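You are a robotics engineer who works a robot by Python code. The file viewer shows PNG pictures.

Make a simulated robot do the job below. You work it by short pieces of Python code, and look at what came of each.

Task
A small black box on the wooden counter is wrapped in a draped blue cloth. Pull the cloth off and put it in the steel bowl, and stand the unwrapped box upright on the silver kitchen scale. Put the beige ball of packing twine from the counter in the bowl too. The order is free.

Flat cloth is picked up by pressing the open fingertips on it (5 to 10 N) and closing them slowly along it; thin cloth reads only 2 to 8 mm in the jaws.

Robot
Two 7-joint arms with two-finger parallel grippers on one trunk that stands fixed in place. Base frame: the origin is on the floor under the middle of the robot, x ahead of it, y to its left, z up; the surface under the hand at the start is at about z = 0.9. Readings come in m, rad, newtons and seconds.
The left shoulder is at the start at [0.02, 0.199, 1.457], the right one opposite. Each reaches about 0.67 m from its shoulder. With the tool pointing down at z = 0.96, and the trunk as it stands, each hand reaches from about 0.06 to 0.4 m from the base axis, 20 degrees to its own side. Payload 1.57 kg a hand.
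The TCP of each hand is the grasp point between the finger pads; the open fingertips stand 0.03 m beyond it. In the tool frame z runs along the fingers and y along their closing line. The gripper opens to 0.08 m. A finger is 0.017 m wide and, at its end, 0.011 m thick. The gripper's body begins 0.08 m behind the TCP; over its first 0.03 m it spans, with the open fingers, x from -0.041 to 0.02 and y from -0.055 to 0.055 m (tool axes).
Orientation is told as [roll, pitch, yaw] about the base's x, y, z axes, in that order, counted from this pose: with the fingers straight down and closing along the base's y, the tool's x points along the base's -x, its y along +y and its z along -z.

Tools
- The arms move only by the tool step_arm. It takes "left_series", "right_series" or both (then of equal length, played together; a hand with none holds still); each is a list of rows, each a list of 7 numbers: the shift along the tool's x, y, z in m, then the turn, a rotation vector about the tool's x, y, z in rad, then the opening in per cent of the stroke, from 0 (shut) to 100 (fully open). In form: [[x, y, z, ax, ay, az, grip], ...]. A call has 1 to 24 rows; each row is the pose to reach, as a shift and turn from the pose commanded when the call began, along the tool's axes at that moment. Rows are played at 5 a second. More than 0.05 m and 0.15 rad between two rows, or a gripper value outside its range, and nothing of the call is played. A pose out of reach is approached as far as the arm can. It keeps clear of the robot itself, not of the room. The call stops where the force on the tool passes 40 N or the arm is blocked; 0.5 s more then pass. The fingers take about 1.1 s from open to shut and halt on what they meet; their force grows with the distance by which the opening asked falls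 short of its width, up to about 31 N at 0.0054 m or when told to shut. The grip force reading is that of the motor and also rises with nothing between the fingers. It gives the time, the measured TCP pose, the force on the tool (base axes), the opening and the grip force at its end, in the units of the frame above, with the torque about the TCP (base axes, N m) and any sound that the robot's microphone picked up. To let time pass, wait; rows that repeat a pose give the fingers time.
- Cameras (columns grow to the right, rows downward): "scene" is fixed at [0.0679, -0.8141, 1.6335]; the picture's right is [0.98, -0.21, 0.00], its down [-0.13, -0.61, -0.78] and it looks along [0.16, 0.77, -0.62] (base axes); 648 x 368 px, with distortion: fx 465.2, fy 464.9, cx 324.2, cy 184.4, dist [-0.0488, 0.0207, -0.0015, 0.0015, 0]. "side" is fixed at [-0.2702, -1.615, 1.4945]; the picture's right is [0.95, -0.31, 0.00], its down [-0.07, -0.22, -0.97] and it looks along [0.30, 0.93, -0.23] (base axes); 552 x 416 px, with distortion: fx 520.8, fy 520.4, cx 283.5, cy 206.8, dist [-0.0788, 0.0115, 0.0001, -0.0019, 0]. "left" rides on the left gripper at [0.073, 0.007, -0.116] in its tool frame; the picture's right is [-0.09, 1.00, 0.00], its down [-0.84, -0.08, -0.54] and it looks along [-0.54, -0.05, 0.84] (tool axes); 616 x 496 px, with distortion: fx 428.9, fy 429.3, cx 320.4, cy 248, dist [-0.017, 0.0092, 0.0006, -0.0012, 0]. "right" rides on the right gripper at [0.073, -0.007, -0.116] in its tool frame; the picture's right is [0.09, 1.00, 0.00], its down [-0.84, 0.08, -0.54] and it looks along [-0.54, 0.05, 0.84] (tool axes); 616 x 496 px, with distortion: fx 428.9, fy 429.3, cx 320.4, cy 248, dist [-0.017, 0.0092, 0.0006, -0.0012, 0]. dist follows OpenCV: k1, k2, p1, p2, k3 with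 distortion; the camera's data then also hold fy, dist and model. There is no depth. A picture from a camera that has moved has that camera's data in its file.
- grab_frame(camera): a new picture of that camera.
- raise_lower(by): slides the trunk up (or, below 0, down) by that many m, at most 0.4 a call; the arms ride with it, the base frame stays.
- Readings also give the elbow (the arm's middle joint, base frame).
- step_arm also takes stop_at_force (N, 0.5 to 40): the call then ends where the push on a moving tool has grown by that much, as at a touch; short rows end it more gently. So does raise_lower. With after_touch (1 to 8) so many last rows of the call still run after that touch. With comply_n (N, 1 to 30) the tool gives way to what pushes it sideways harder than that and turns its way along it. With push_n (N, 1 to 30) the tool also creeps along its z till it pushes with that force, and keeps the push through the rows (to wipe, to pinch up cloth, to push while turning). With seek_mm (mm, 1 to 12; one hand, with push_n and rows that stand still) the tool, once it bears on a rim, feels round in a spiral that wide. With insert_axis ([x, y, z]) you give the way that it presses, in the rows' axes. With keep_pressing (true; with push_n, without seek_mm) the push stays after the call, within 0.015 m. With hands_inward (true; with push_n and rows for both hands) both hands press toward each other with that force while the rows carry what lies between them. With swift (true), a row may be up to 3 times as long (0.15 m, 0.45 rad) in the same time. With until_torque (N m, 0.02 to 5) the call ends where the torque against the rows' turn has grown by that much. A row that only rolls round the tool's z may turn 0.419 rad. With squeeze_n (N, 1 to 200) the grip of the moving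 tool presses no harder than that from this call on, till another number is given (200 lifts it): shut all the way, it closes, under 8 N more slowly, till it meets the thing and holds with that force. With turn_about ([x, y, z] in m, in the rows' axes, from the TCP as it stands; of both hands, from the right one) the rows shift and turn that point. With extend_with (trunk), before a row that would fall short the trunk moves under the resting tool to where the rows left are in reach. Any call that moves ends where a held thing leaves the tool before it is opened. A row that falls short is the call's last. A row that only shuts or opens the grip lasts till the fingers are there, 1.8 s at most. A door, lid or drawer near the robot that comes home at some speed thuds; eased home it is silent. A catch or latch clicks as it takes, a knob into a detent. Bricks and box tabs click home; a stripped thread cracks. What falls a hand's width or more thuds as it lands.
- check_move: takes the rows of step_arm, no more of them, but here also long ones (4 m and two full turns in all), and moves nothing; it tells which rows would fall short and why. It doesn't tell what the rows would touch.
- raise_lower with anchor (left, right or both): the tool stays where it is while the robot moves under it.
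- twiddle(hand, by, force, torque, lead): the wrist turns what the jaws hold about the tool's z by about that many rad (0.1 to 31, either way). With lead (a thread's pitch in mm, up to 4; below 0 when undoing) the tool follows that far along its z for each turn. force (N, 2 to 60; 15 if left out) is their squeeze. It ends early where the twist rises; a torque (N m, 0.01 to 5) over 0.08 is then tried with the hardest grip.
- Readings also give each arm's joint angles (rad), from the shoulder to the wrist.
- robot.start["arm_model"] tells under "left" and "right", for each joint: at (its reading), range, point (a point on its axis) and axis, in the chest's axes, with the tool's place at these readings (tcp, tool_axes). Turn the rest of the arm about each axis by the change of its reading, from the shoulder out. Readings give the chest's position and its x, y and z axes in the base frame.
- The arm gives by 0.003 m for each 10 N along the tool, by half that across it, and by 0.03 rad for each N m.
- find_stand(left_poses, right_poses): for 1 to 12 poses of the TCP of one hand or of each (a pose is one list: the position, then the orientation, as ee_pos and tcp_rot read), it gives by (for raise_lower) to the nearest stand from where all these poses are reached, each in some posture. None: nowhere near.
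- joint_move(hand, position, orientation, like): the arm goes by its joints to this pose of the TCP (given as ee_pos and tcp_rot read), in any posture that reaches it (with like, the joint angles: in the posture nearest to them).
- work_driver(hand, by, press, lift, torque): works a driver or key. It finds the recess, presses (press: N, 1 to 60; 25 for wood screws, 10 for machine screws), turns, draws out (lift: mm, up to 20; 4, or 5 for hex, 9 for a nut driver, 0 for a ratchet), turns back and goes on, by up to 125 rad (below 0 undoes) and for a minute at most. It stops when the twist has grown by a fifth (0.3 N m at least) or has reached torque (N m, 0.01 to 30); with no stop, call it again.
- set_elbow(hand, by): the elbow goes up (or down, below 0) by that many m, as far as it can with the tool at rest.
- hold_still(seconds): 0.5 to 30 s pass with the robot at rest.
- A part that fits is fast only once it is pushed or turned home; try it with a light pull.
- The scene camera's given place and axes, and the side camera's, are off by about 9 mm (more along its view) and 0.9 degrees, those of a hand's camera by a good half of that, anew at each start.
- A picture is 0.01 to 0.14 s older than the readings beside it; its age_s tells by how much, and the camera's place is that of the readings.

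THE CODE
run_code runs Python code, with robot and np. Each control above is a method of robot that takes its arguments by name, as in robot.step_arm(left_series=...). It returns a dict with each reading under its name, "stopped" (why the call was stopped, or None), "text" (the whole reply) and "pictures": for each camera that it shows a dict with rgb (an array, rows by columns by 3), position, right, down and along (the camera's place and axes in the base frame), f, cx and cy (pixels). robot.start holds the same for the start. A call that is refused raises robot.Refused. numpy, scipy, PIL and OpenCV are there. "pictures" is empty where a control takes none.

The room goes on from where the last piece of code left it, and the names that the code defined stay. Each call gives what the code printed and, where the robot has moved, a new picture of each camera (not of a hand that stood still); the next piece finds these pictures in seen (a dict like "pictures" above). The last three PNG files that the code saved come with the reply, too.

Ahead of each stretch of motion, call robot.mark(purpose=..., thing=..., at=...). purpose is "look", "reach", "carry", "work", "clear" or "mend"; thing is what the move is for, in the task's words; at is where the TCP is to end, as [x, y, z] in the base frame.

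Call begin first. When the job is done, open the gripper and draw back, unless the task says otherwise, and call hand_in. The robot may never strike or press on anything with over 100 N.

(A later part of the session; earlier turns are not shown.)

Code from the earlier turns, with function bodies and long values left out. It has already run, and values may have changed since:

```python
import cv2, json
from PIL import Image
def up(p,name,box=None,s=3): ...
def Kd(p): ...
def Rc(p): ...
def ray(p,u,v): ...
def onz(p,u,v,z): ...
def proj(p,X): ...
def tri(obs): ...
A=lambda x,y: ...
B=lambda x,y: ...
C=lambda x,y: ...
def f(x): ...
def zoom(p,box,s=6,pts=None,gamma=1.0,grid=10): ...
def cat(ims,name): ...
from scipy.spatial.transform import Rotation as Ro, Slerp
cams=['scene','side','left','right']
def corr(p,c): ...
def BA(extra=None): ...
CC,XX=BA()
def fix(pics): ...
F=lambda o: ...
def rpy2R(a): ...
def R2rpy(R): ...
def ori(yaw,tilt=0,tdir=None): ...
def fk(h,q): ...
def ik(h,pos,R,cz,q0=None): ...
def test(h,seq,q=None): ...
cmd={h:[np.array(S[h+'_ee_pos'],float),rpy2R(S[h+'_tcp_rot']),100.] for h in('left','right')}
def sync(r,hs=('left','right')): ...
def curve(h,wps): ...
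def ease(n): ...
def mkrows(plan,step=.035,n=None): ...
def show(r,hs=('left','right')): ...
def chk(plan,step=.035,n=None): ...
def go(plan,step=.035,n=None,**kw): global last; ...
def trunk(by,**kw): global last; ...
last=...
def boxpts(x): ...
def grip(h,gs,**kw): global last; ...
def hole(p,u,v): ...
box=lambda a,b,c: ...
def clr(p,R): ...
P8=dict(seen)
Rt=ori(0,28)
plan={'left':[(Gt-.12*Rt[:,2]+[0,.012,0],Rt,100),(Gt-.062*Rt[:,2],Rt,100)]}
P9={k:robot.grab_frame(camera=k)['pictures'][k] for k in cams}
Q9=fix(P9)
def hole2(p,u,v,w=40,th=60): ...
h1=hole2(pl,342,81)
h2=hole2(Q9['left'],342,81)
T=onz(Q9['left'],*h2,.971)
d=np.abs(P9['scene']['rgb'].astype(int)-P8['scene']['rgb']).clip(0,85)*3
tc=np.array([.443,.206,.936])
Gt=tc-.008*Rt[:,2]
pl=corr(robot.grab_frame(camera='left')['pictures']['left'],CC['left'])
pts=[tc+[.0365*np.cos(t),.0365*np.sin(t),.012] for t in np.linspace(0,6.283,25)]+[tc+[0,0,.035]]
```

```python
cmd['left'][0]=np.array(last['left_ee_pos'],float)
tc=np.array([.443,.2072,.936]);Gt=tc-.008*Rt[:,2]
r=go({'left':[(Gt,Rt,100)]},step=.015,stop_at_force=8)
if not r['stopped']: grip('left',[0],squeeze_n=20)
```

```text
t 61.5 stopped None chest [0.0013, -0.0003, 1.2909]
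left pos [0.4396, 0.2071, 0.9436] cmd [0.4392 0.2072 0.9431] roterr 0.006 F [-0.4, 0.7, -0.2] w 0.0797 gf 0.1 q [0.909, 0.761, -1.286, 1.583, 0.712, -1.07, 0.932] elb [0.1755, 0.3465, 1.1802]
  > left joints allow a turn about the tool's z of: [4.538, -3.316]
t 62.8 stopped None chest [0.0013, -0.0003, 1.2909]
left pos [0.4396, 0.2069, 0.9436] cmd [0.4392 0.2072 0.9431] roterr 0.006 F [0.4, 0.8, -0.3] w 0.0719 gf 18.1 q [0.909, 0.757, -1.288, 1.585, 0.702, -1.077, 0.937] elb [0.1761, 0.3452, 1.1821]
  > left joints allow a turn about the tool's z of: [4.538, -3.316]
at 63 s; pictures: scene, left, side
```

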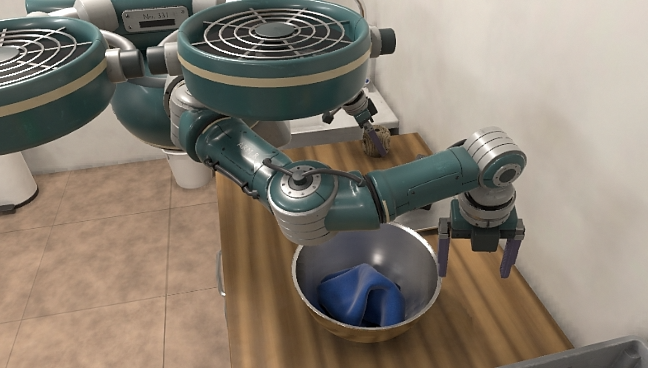

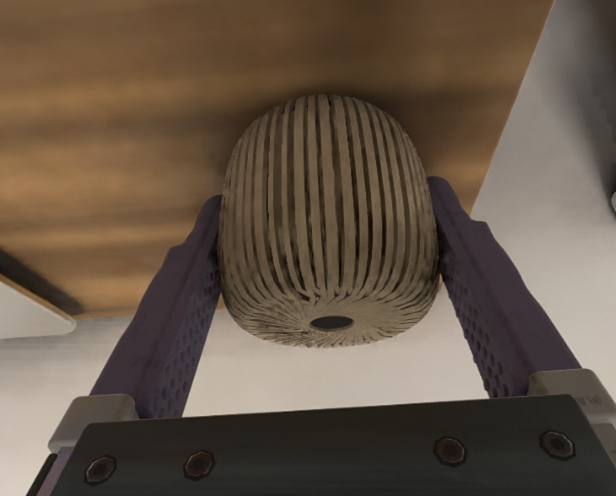

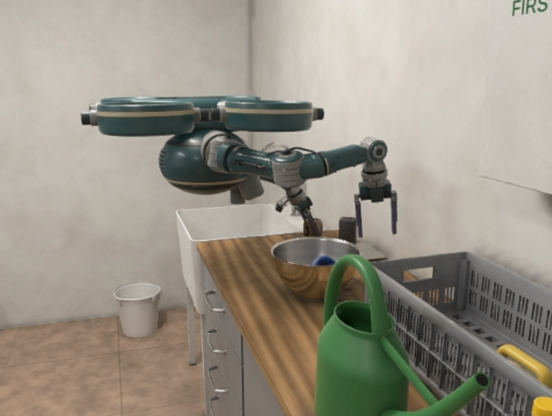

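```python
body=np.vstack([box((-.041,.02),(-.058,.058),(-.11,-.08)),box((.055,.099),(-.02,.03),(-.145,-.10)),box((.03,.07),(-.02,.03),(-.17,-.125)),box((-.0085,.0085),(-.055,.055),(-.08,.03)),
  [[.038*np.cos(t),.038*np.sin(t),z] for t in np.linspace(0,6.28,16) for z in(-.11,-.13,-.15,-.18,-.21)]])
for t in(32,36,40):
    for z in(.97,.985,1.0,1.05):
        R=ori(-85,t);p=np.array([.245,-.124,0])+.21*R[:,2];p[2]=z
        q,e,el,w=ik('left',p,R,1.291,[1.15,-.36,-1.38,1.2,1.15,-.95,0])
        print(t,p,'ball',p+.008*R[:,2],'clr',round(clr(p,R),3),'err',e,q.round(2),el.round(2))
Rw=ori(-85,36);Wp=np.array([.256,-.247,.985])
plan={'left':[([.432,.195,1.01],ori(-3,28),0),([.355,0,1.105],ori(-45,31),0),([.268,-.21,1.10],ori(-80,36),0),([.256,-.247,1.06],Rw,0)]}
chk(plan,step=.036);chk({'left':plan['left']+[(Wp,Rw,0)]})
f_,_=curve('left',plan['left']);V=f_(np.linspace(0,1,60))
for v in V[30::3]:
    R=cmd['left'][1]@Ro.from_rotvec(v[3:6]).as_matrix();b=v[:3]+.008*R[:,2]
    print(v[:3],round(clr(v[:3],R),3),round(np.hypot(np.linalg.norm(b[:2]-[.2566,-.2987])-.126,b[2]-1.022)-.047,3))
```

```text
32 [ 0.2547 -0.2349  0.97  ] ball [ 0.2551 -0.2391  0.9632] clr 0.005 err 0.0 [ 1.02 -0.35 -1.59  1.1   1.03 -0.94 -0.  ] [0.2  0.09 1.18]
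32 [ 0.2547 -0.2349  0.985 ] ball [ 0.2551 -0.2391  0.9782] clr 0.018 err 0.0 [ 1.05 -0.34 -1.57  1.15  1.04 -0.98  0.02] [0.21 0.09 1.18]
32 [ 0.2547 -0.2349  1.    ] ball [ 0.2551 -0.2391  0.9932] clr 0.02 err 0.0 [ 1.09 -0.34 -1.55  1.19  1.05 -1.01  0.05] [0.21 0.1  1.19]
32 [ 0.2547 -0.2349  1.05  ] ball [ 0.2551 -0.2391  1.0432] clr 0.042 err 0.0 [ 1.2  -0.33 -1.47  1.29  1.11 -1.12  0.11] [0.22 0.1  1.21]
36 [ 0.2558 -0.247   0.97  ] ball [ 0.2562 -0.2516  0.9635] clr 0.001 err 0.0 [ 0.99 -0.36 -1.58  1.08  1.02 -0.86 -0.03] [0.2  0.09 1.17]
36 [ 0.2558 -0.247   0.985 ] ball [ 0.2562 -0.2516  0.9785] clr 0.016 err 0.0 [ 1.02 -0.35 -1.56  1.13  1.02 -0.9   0.  ] [0.2  0.09 1.18]
36 [ 0.2558 -0.247   1.    ] ball [ 0.2562 -0.2516  0.9935] clr 0.028 err 0.0 [ 1.06 -0.34 -1.54  1.17  1.03 -0.94  0.03] [0.21 0.09 1.18]
36 [ 0.2558 -0.247   1.05  ] ball [ 0.2562 -0.2516  1.0435] clr 0.051 err 0.0 [ 1.17 -0.33 -1.47  1.28  1.08 -1.05  0.1 ] [0.22 0.1  1.21]
40 [ 0.2568 -0.2585  0.97  ] ball [ 0.2572 -0.2636  0.9639] clr 0.001 err 0.0 [ 0.96 -0.36 -1.57  1.04  1.01 -0.78 -0.07] [0.19 0.09 1.17]
40 [ 0.2568 -0.2585  0.985 ] ball [ 0.2572 -0.2636  0.9789] clr 0.011 err 0.0 [ 0.99 -0.35 -1.56  1.1   1.01 -0.82 -0.03] [0.2  0.09 1.17]
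40 [ 0.2568 -0.2585  1.    ] ball [ 0.2572 -0.2636  0.9939] clr 0.025 err 0.0 [ 1.02 -0.34 -1.54  1.15  1.01 -0.86  0.  ] [0.2  0.09 1.18]
40 [ 0.2568 -0.2585  1.05  ] ball [ 0.2572 -0.2636  1.0439] clr 0.056 err 0.0 [ 1.13 -0.33 -1.47  1.26  1.05 -0.97  0.08] [0.22 0.1  1.2 ]
22 rows: every row is in reach
24 rows: every row is in reach
[0.3585 0.0088 1.1048] 0.148 0.163
[ 0.3477 -0.0179  1.105 ] 0.123 0.137
[ 0.3357 -0.0462  1.1048] 0.099 0.109
[ 0.323  -0.0758  1.1045] 0.078 0.081
[ 0.3101 -0.1057  1.104 ] 0.061 0.057
[ 0.2975 -0.1353  1.1033] 0.052 0.037
[ 0.2857 -0.1637  1.1024] 0.051 0.027
[ 0.2753 -0.1902  1.1012] 0.05 0.028
[ 0.2667 -0.2139  1.0992] 0.051 0.037
[ 0.2599 -0.2344  1.0787] 0.048 0.036
at 63 s; pictures: scene, side
```

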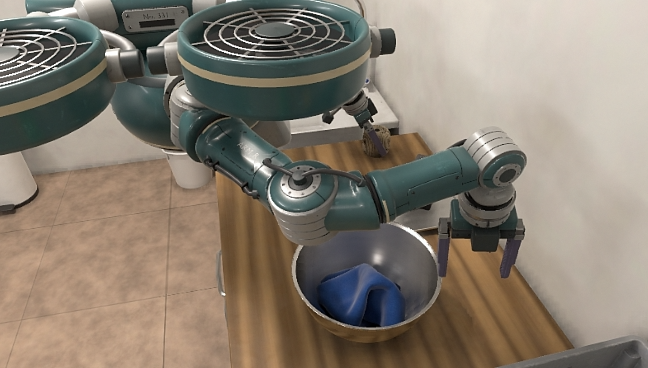

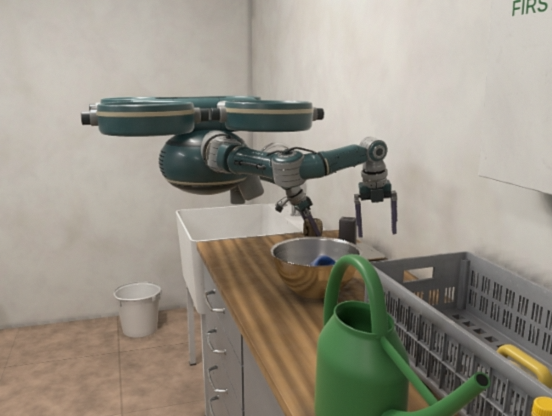

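```python
robot.mark(purpose='carry',thing='ball of packing twine',at=Wp.tolist())
r=go(plan,n=24)
cat([zoom(robot.grab_frame(camera='scene')['pictures']['scene'],(285,180,450,345),4,gamma=.8),zoom(robot.grab_frame(camera='side')['pictures']['side'],(260,180,380,300),5,gamma=.8)],'a.png')
```

```text
t 68.0 stopped None chest [0.0013, -0.0003, 1.2909]
left pos [0.2567, -0.2479, 1.0599] cmd [ 0.256 -0.247  1.06 ] roterr 0.006 F [0.0, -0.4, -0.5] w 0.0717 gf 17.5 q [1.18, -0.333, -1.442, 1.286, 1.089, -1.079, 0.089] elb [0.2224, 0.0954, 1.2081]
  > left joints allow a turn about the tool's z of: [3.142, -0.698]
at 68 s; pictures: scene, left, side, a.png
```

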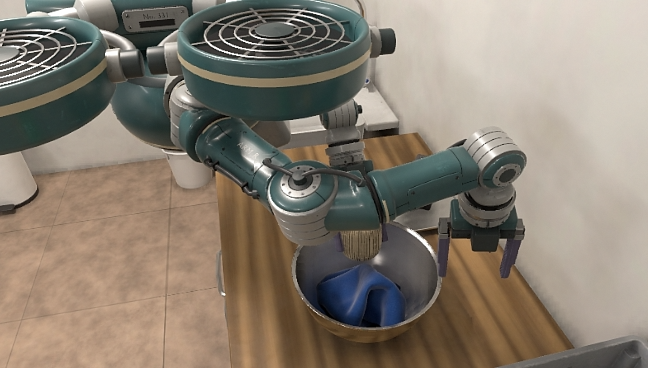

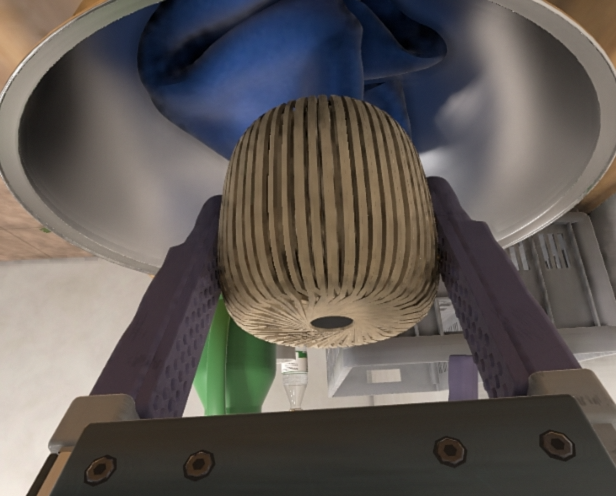

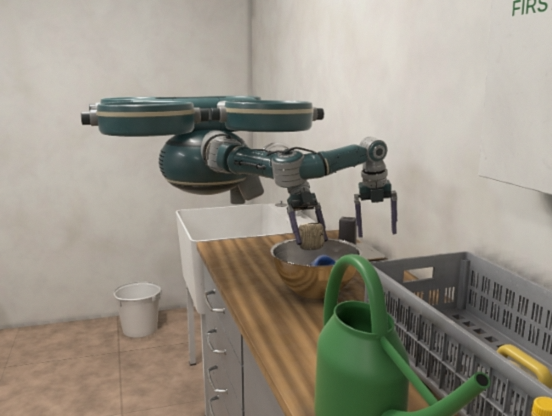

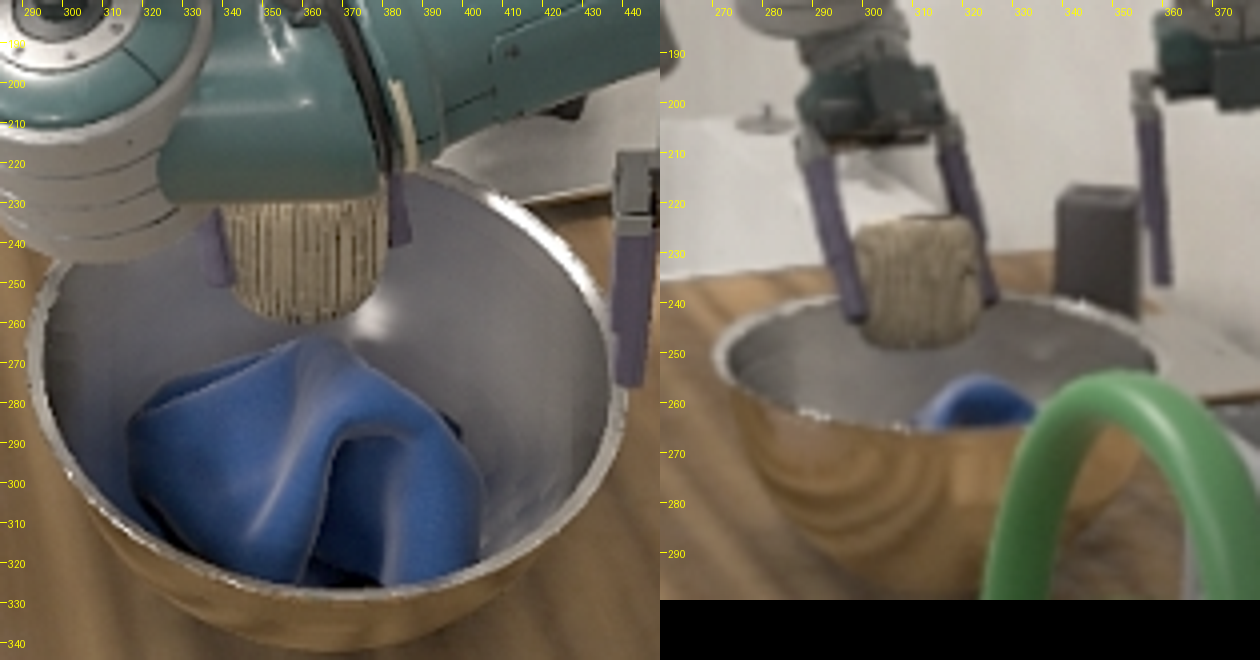

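```python
r=go({'left':[(Wp,Rw,0)]},step=.015,stop_at_force=4)
cat([zoom(robot.grab_frame(camera='scene')['pictures']['scene'],(285,180,450,345),4,gamma=.8),zoom(robot.grab_frame(camera='side')['pictures']['side'],(260,180,380,300),5,gamma=.8)],'a.png')
```

```text
t 71.6 stopped None chest [-0.0001, 0.0015, 1.2907]
left pos [0.2563, -0.2469, 0.9872] cmd [ 0.256 -0.247  0.985] roterr 0.004 F [-0.3, 1.1, -1.1] w 0.0717 gf 17.9 q [1.147, -0.36, -1.709, 1.121, 1.164, -0.792, 0.07] elb [0.2133, 0.0891, 1.1998]
  > left joints allow a turn about the tool's z of: [3.142, 0.0]
at 72 s; pictures: scene, left, side, a.png
```

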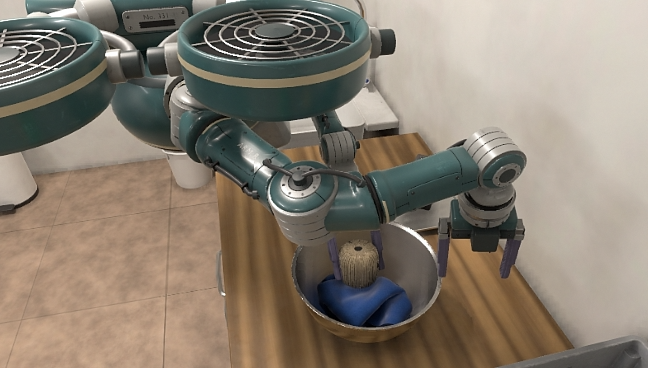

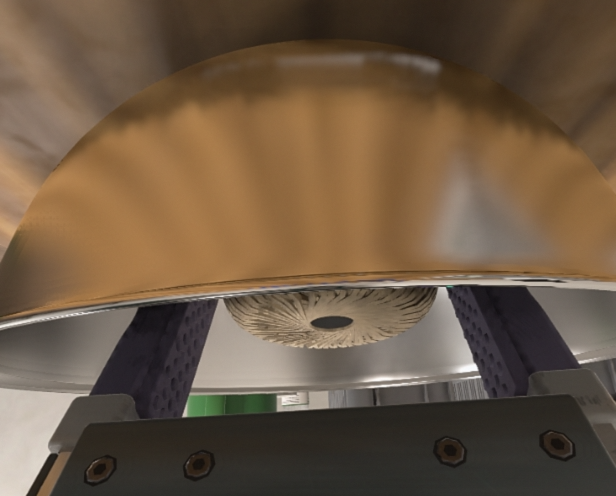

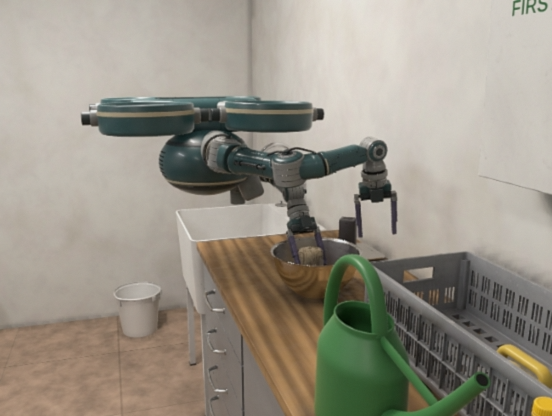

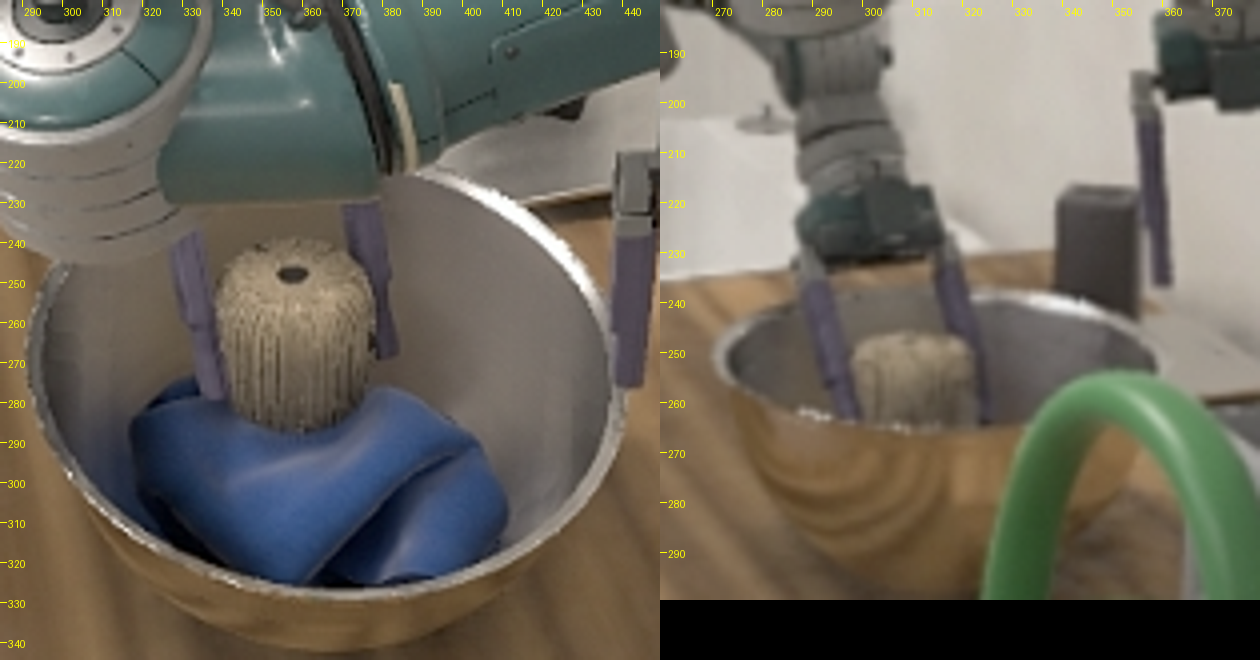

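```python
endp=np.array([.33,.02,1.14])
plan={'left':[(Wp+[-.002,.022,.055],Rw,100),([.262,-.17,1.10],ori(-80,32),100),(endp,ori(-50,5),100)]}
cmd['left'][2]=100
t=robot.check_move(**mkrows(plan))['text'];print(t)
if 'every row' in t:
    robot.mark(purpose='clear',thing='ball of packing twine',at=endp.tolist())
    grip('left',[100])
    r=go(plan)
PF={k:robot.grab_frame(camera=k)['pictures'][k] for k in cams};QF=fix(PF)
rimp=[[.2566+.1292*np.cos(t),-.2987+.1292*np.sin(t),1.0217] for t in np.linspace(0,6.283,25)]
cat([zoom(QF['scene'],(285,180,450,345),4,rimp,gamma=.8),zoom(QF['side'],(260,180,380,300),5,rimp,gamma=.8)],'a.png')
zoom(QF['left'],(0,0,616,496),2,[XX['T'],XX['d1'],[.36,-.1325,.917],[.359,.034,.917],[.578,.033,.917],[.578,-.1325,.917]],gamma=.8,grid=0).save('b.png')
```

```text
every row is in reach
t 72.3 stopped None chest [-0.0001, 0.0014, 1.2908]
left pos [0.2575, -0.2484, 0.9864] cmd [ 0.256 -0.247  0.985] roterr 0.006 F [-1.0, 0.0, -0.1] w 0.0802 gf 0.1 q [1.145, -0.361, -1.707, 1.115, 1.168, -0.792, 0.063] elb [0.2143, 0.09, 1.198]
  > left joints allow a turn about the tool's z of: [3.142, 0.0]
t 75.8 stopped None chest [0.0, -0.0007, 1.2934]
left pos [0.3305, 0.021, 1.1394] cmd [0.33 0.02 1.14] roterr 0.005 F [0.4, -0.9, -0.3] w 0.0802 gf 0.1 q [1.648, 0.3, -1.436, 1.681, 1.623, -1.642, 0.515] elb [0.2519, 0.2429, 1.3129]
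  > left joints allow a turn about the tool's z of: [3.491, -0.873]
at 76 s; pictures: scene, left, side, a.png, b.png
```

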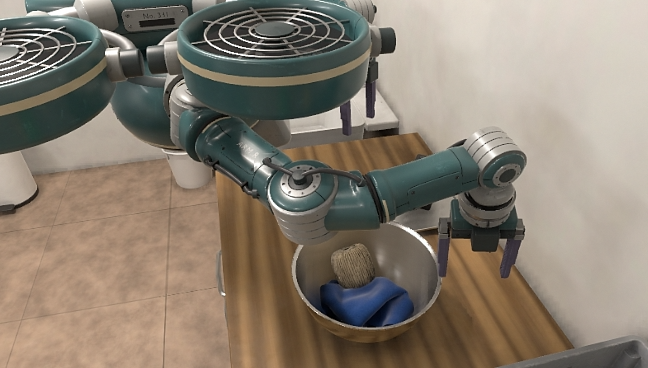

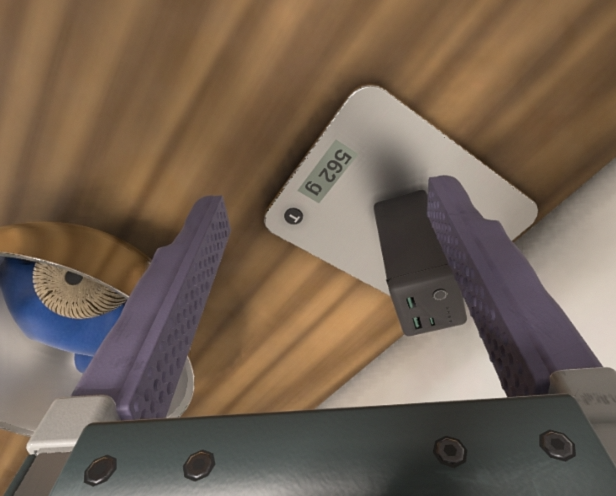

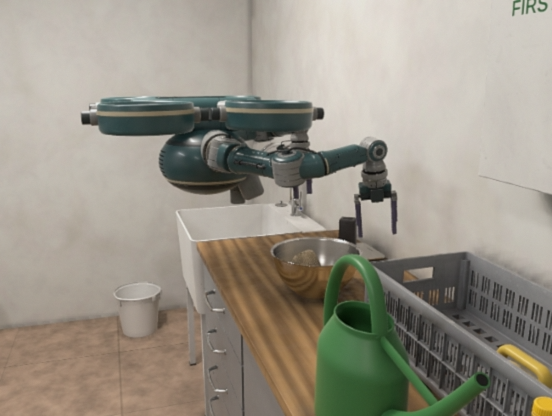

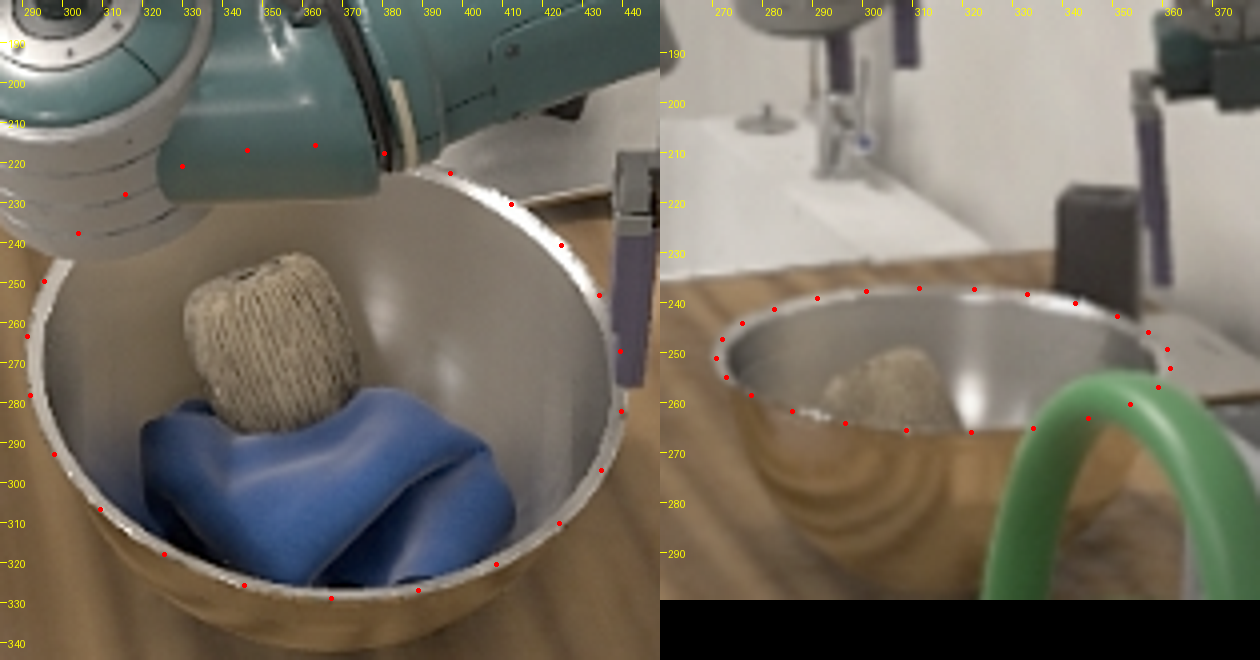

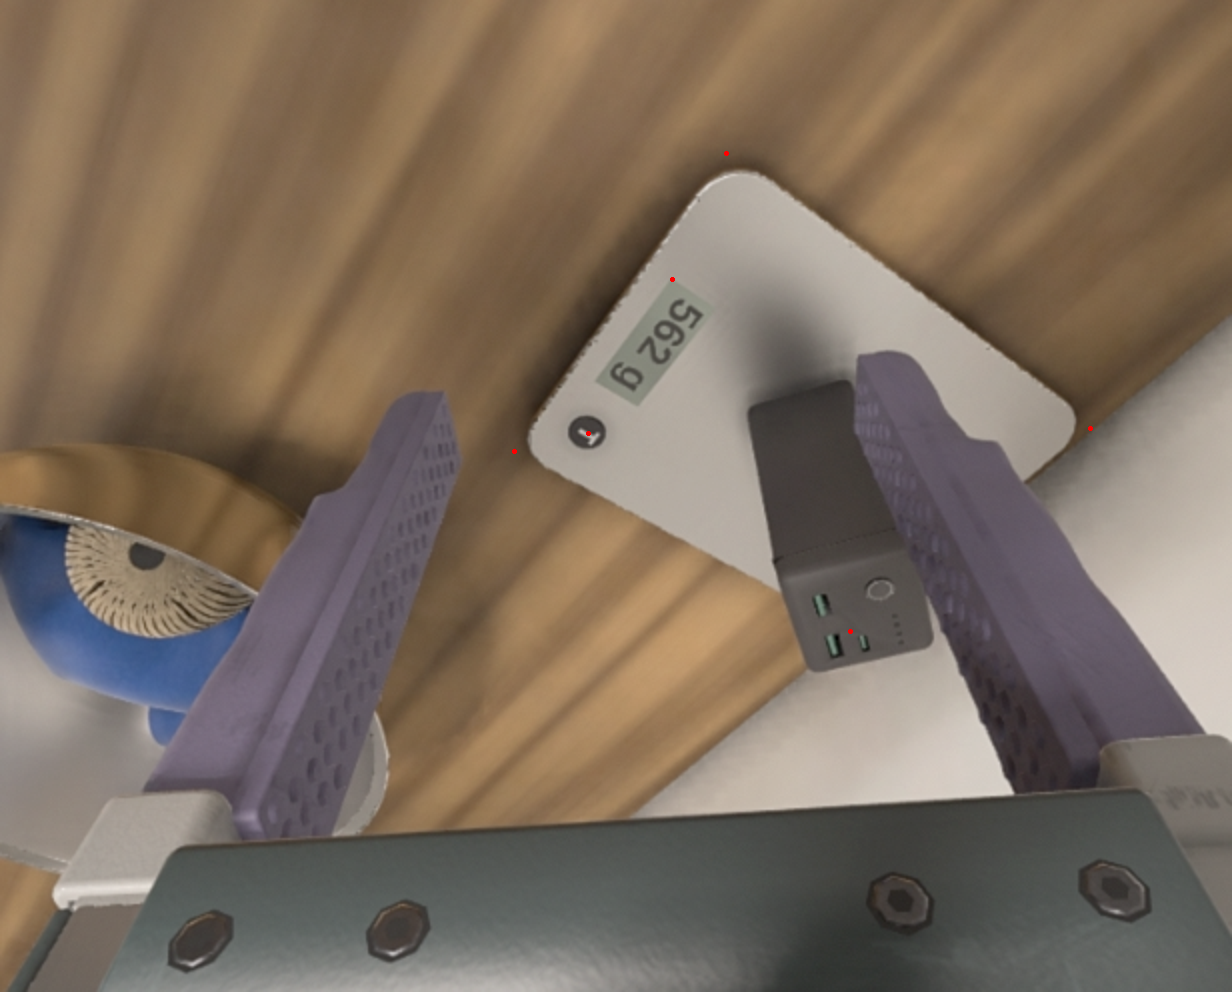

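```python
import time;time.sleep(2)
PG={k:robot.grab_frame(camera=k)['pictures'][k] for k in cams}
print(hole2(PF['left'],73,277,16,85),hole2(PG['left'],73,277,16,85))
QG=fix(PG);print('twine top',tri([(QG['left'],*hole2(PG['left'],73,277,16,85)),(QG['scene'],346.5,248)]))
d=np.abs(PG['scene']['rgb'].astype(int)-PF['scene']['rgb']).clip(0,85)*3
cat([Image.fromarray(d.astype(np.uint8)),Image.fromarray(PG['right']['rgb'])],'a.png')
cat([Image.fromarray(PG['scene']['rgb']),Image.fromarray(PG['left']['rgb'])],'b.png')
```

```text
[ 73.0046 278.0046] [ 72.4635 277.8958]
twine top (array([ 0.2435, -0.2185,  0.9876]), [0.0013, 0.0013])
at 76 s; pictures: a.png, b.png
```

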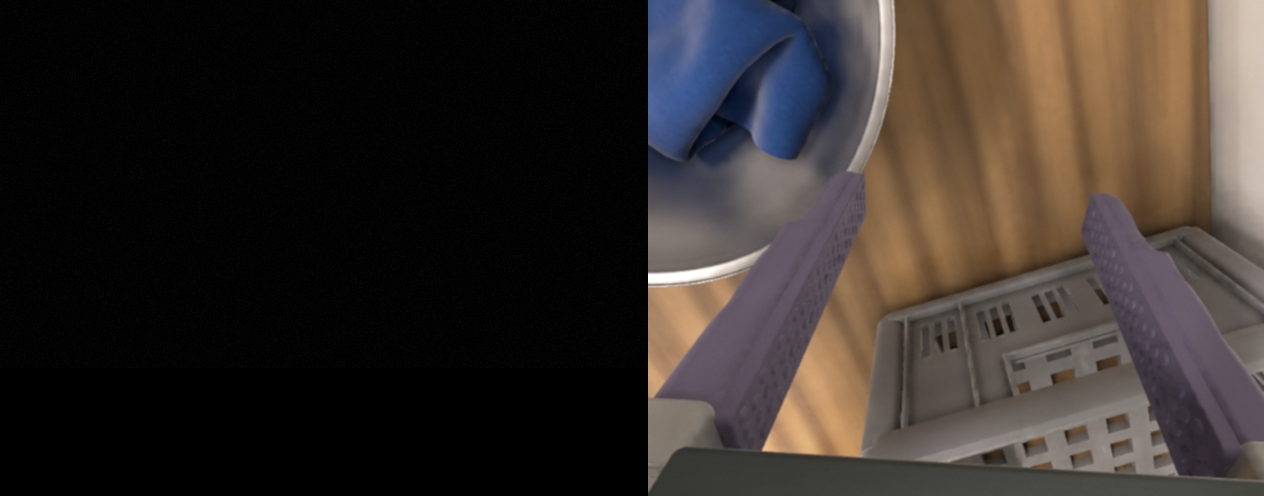

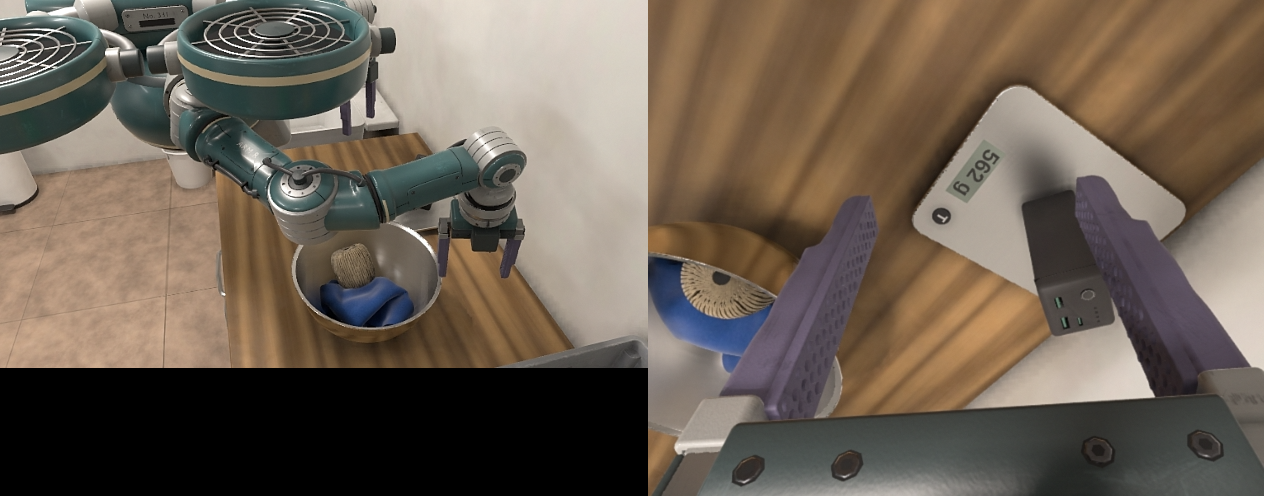

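Request:
hand_in()

```text
Handed in.
```

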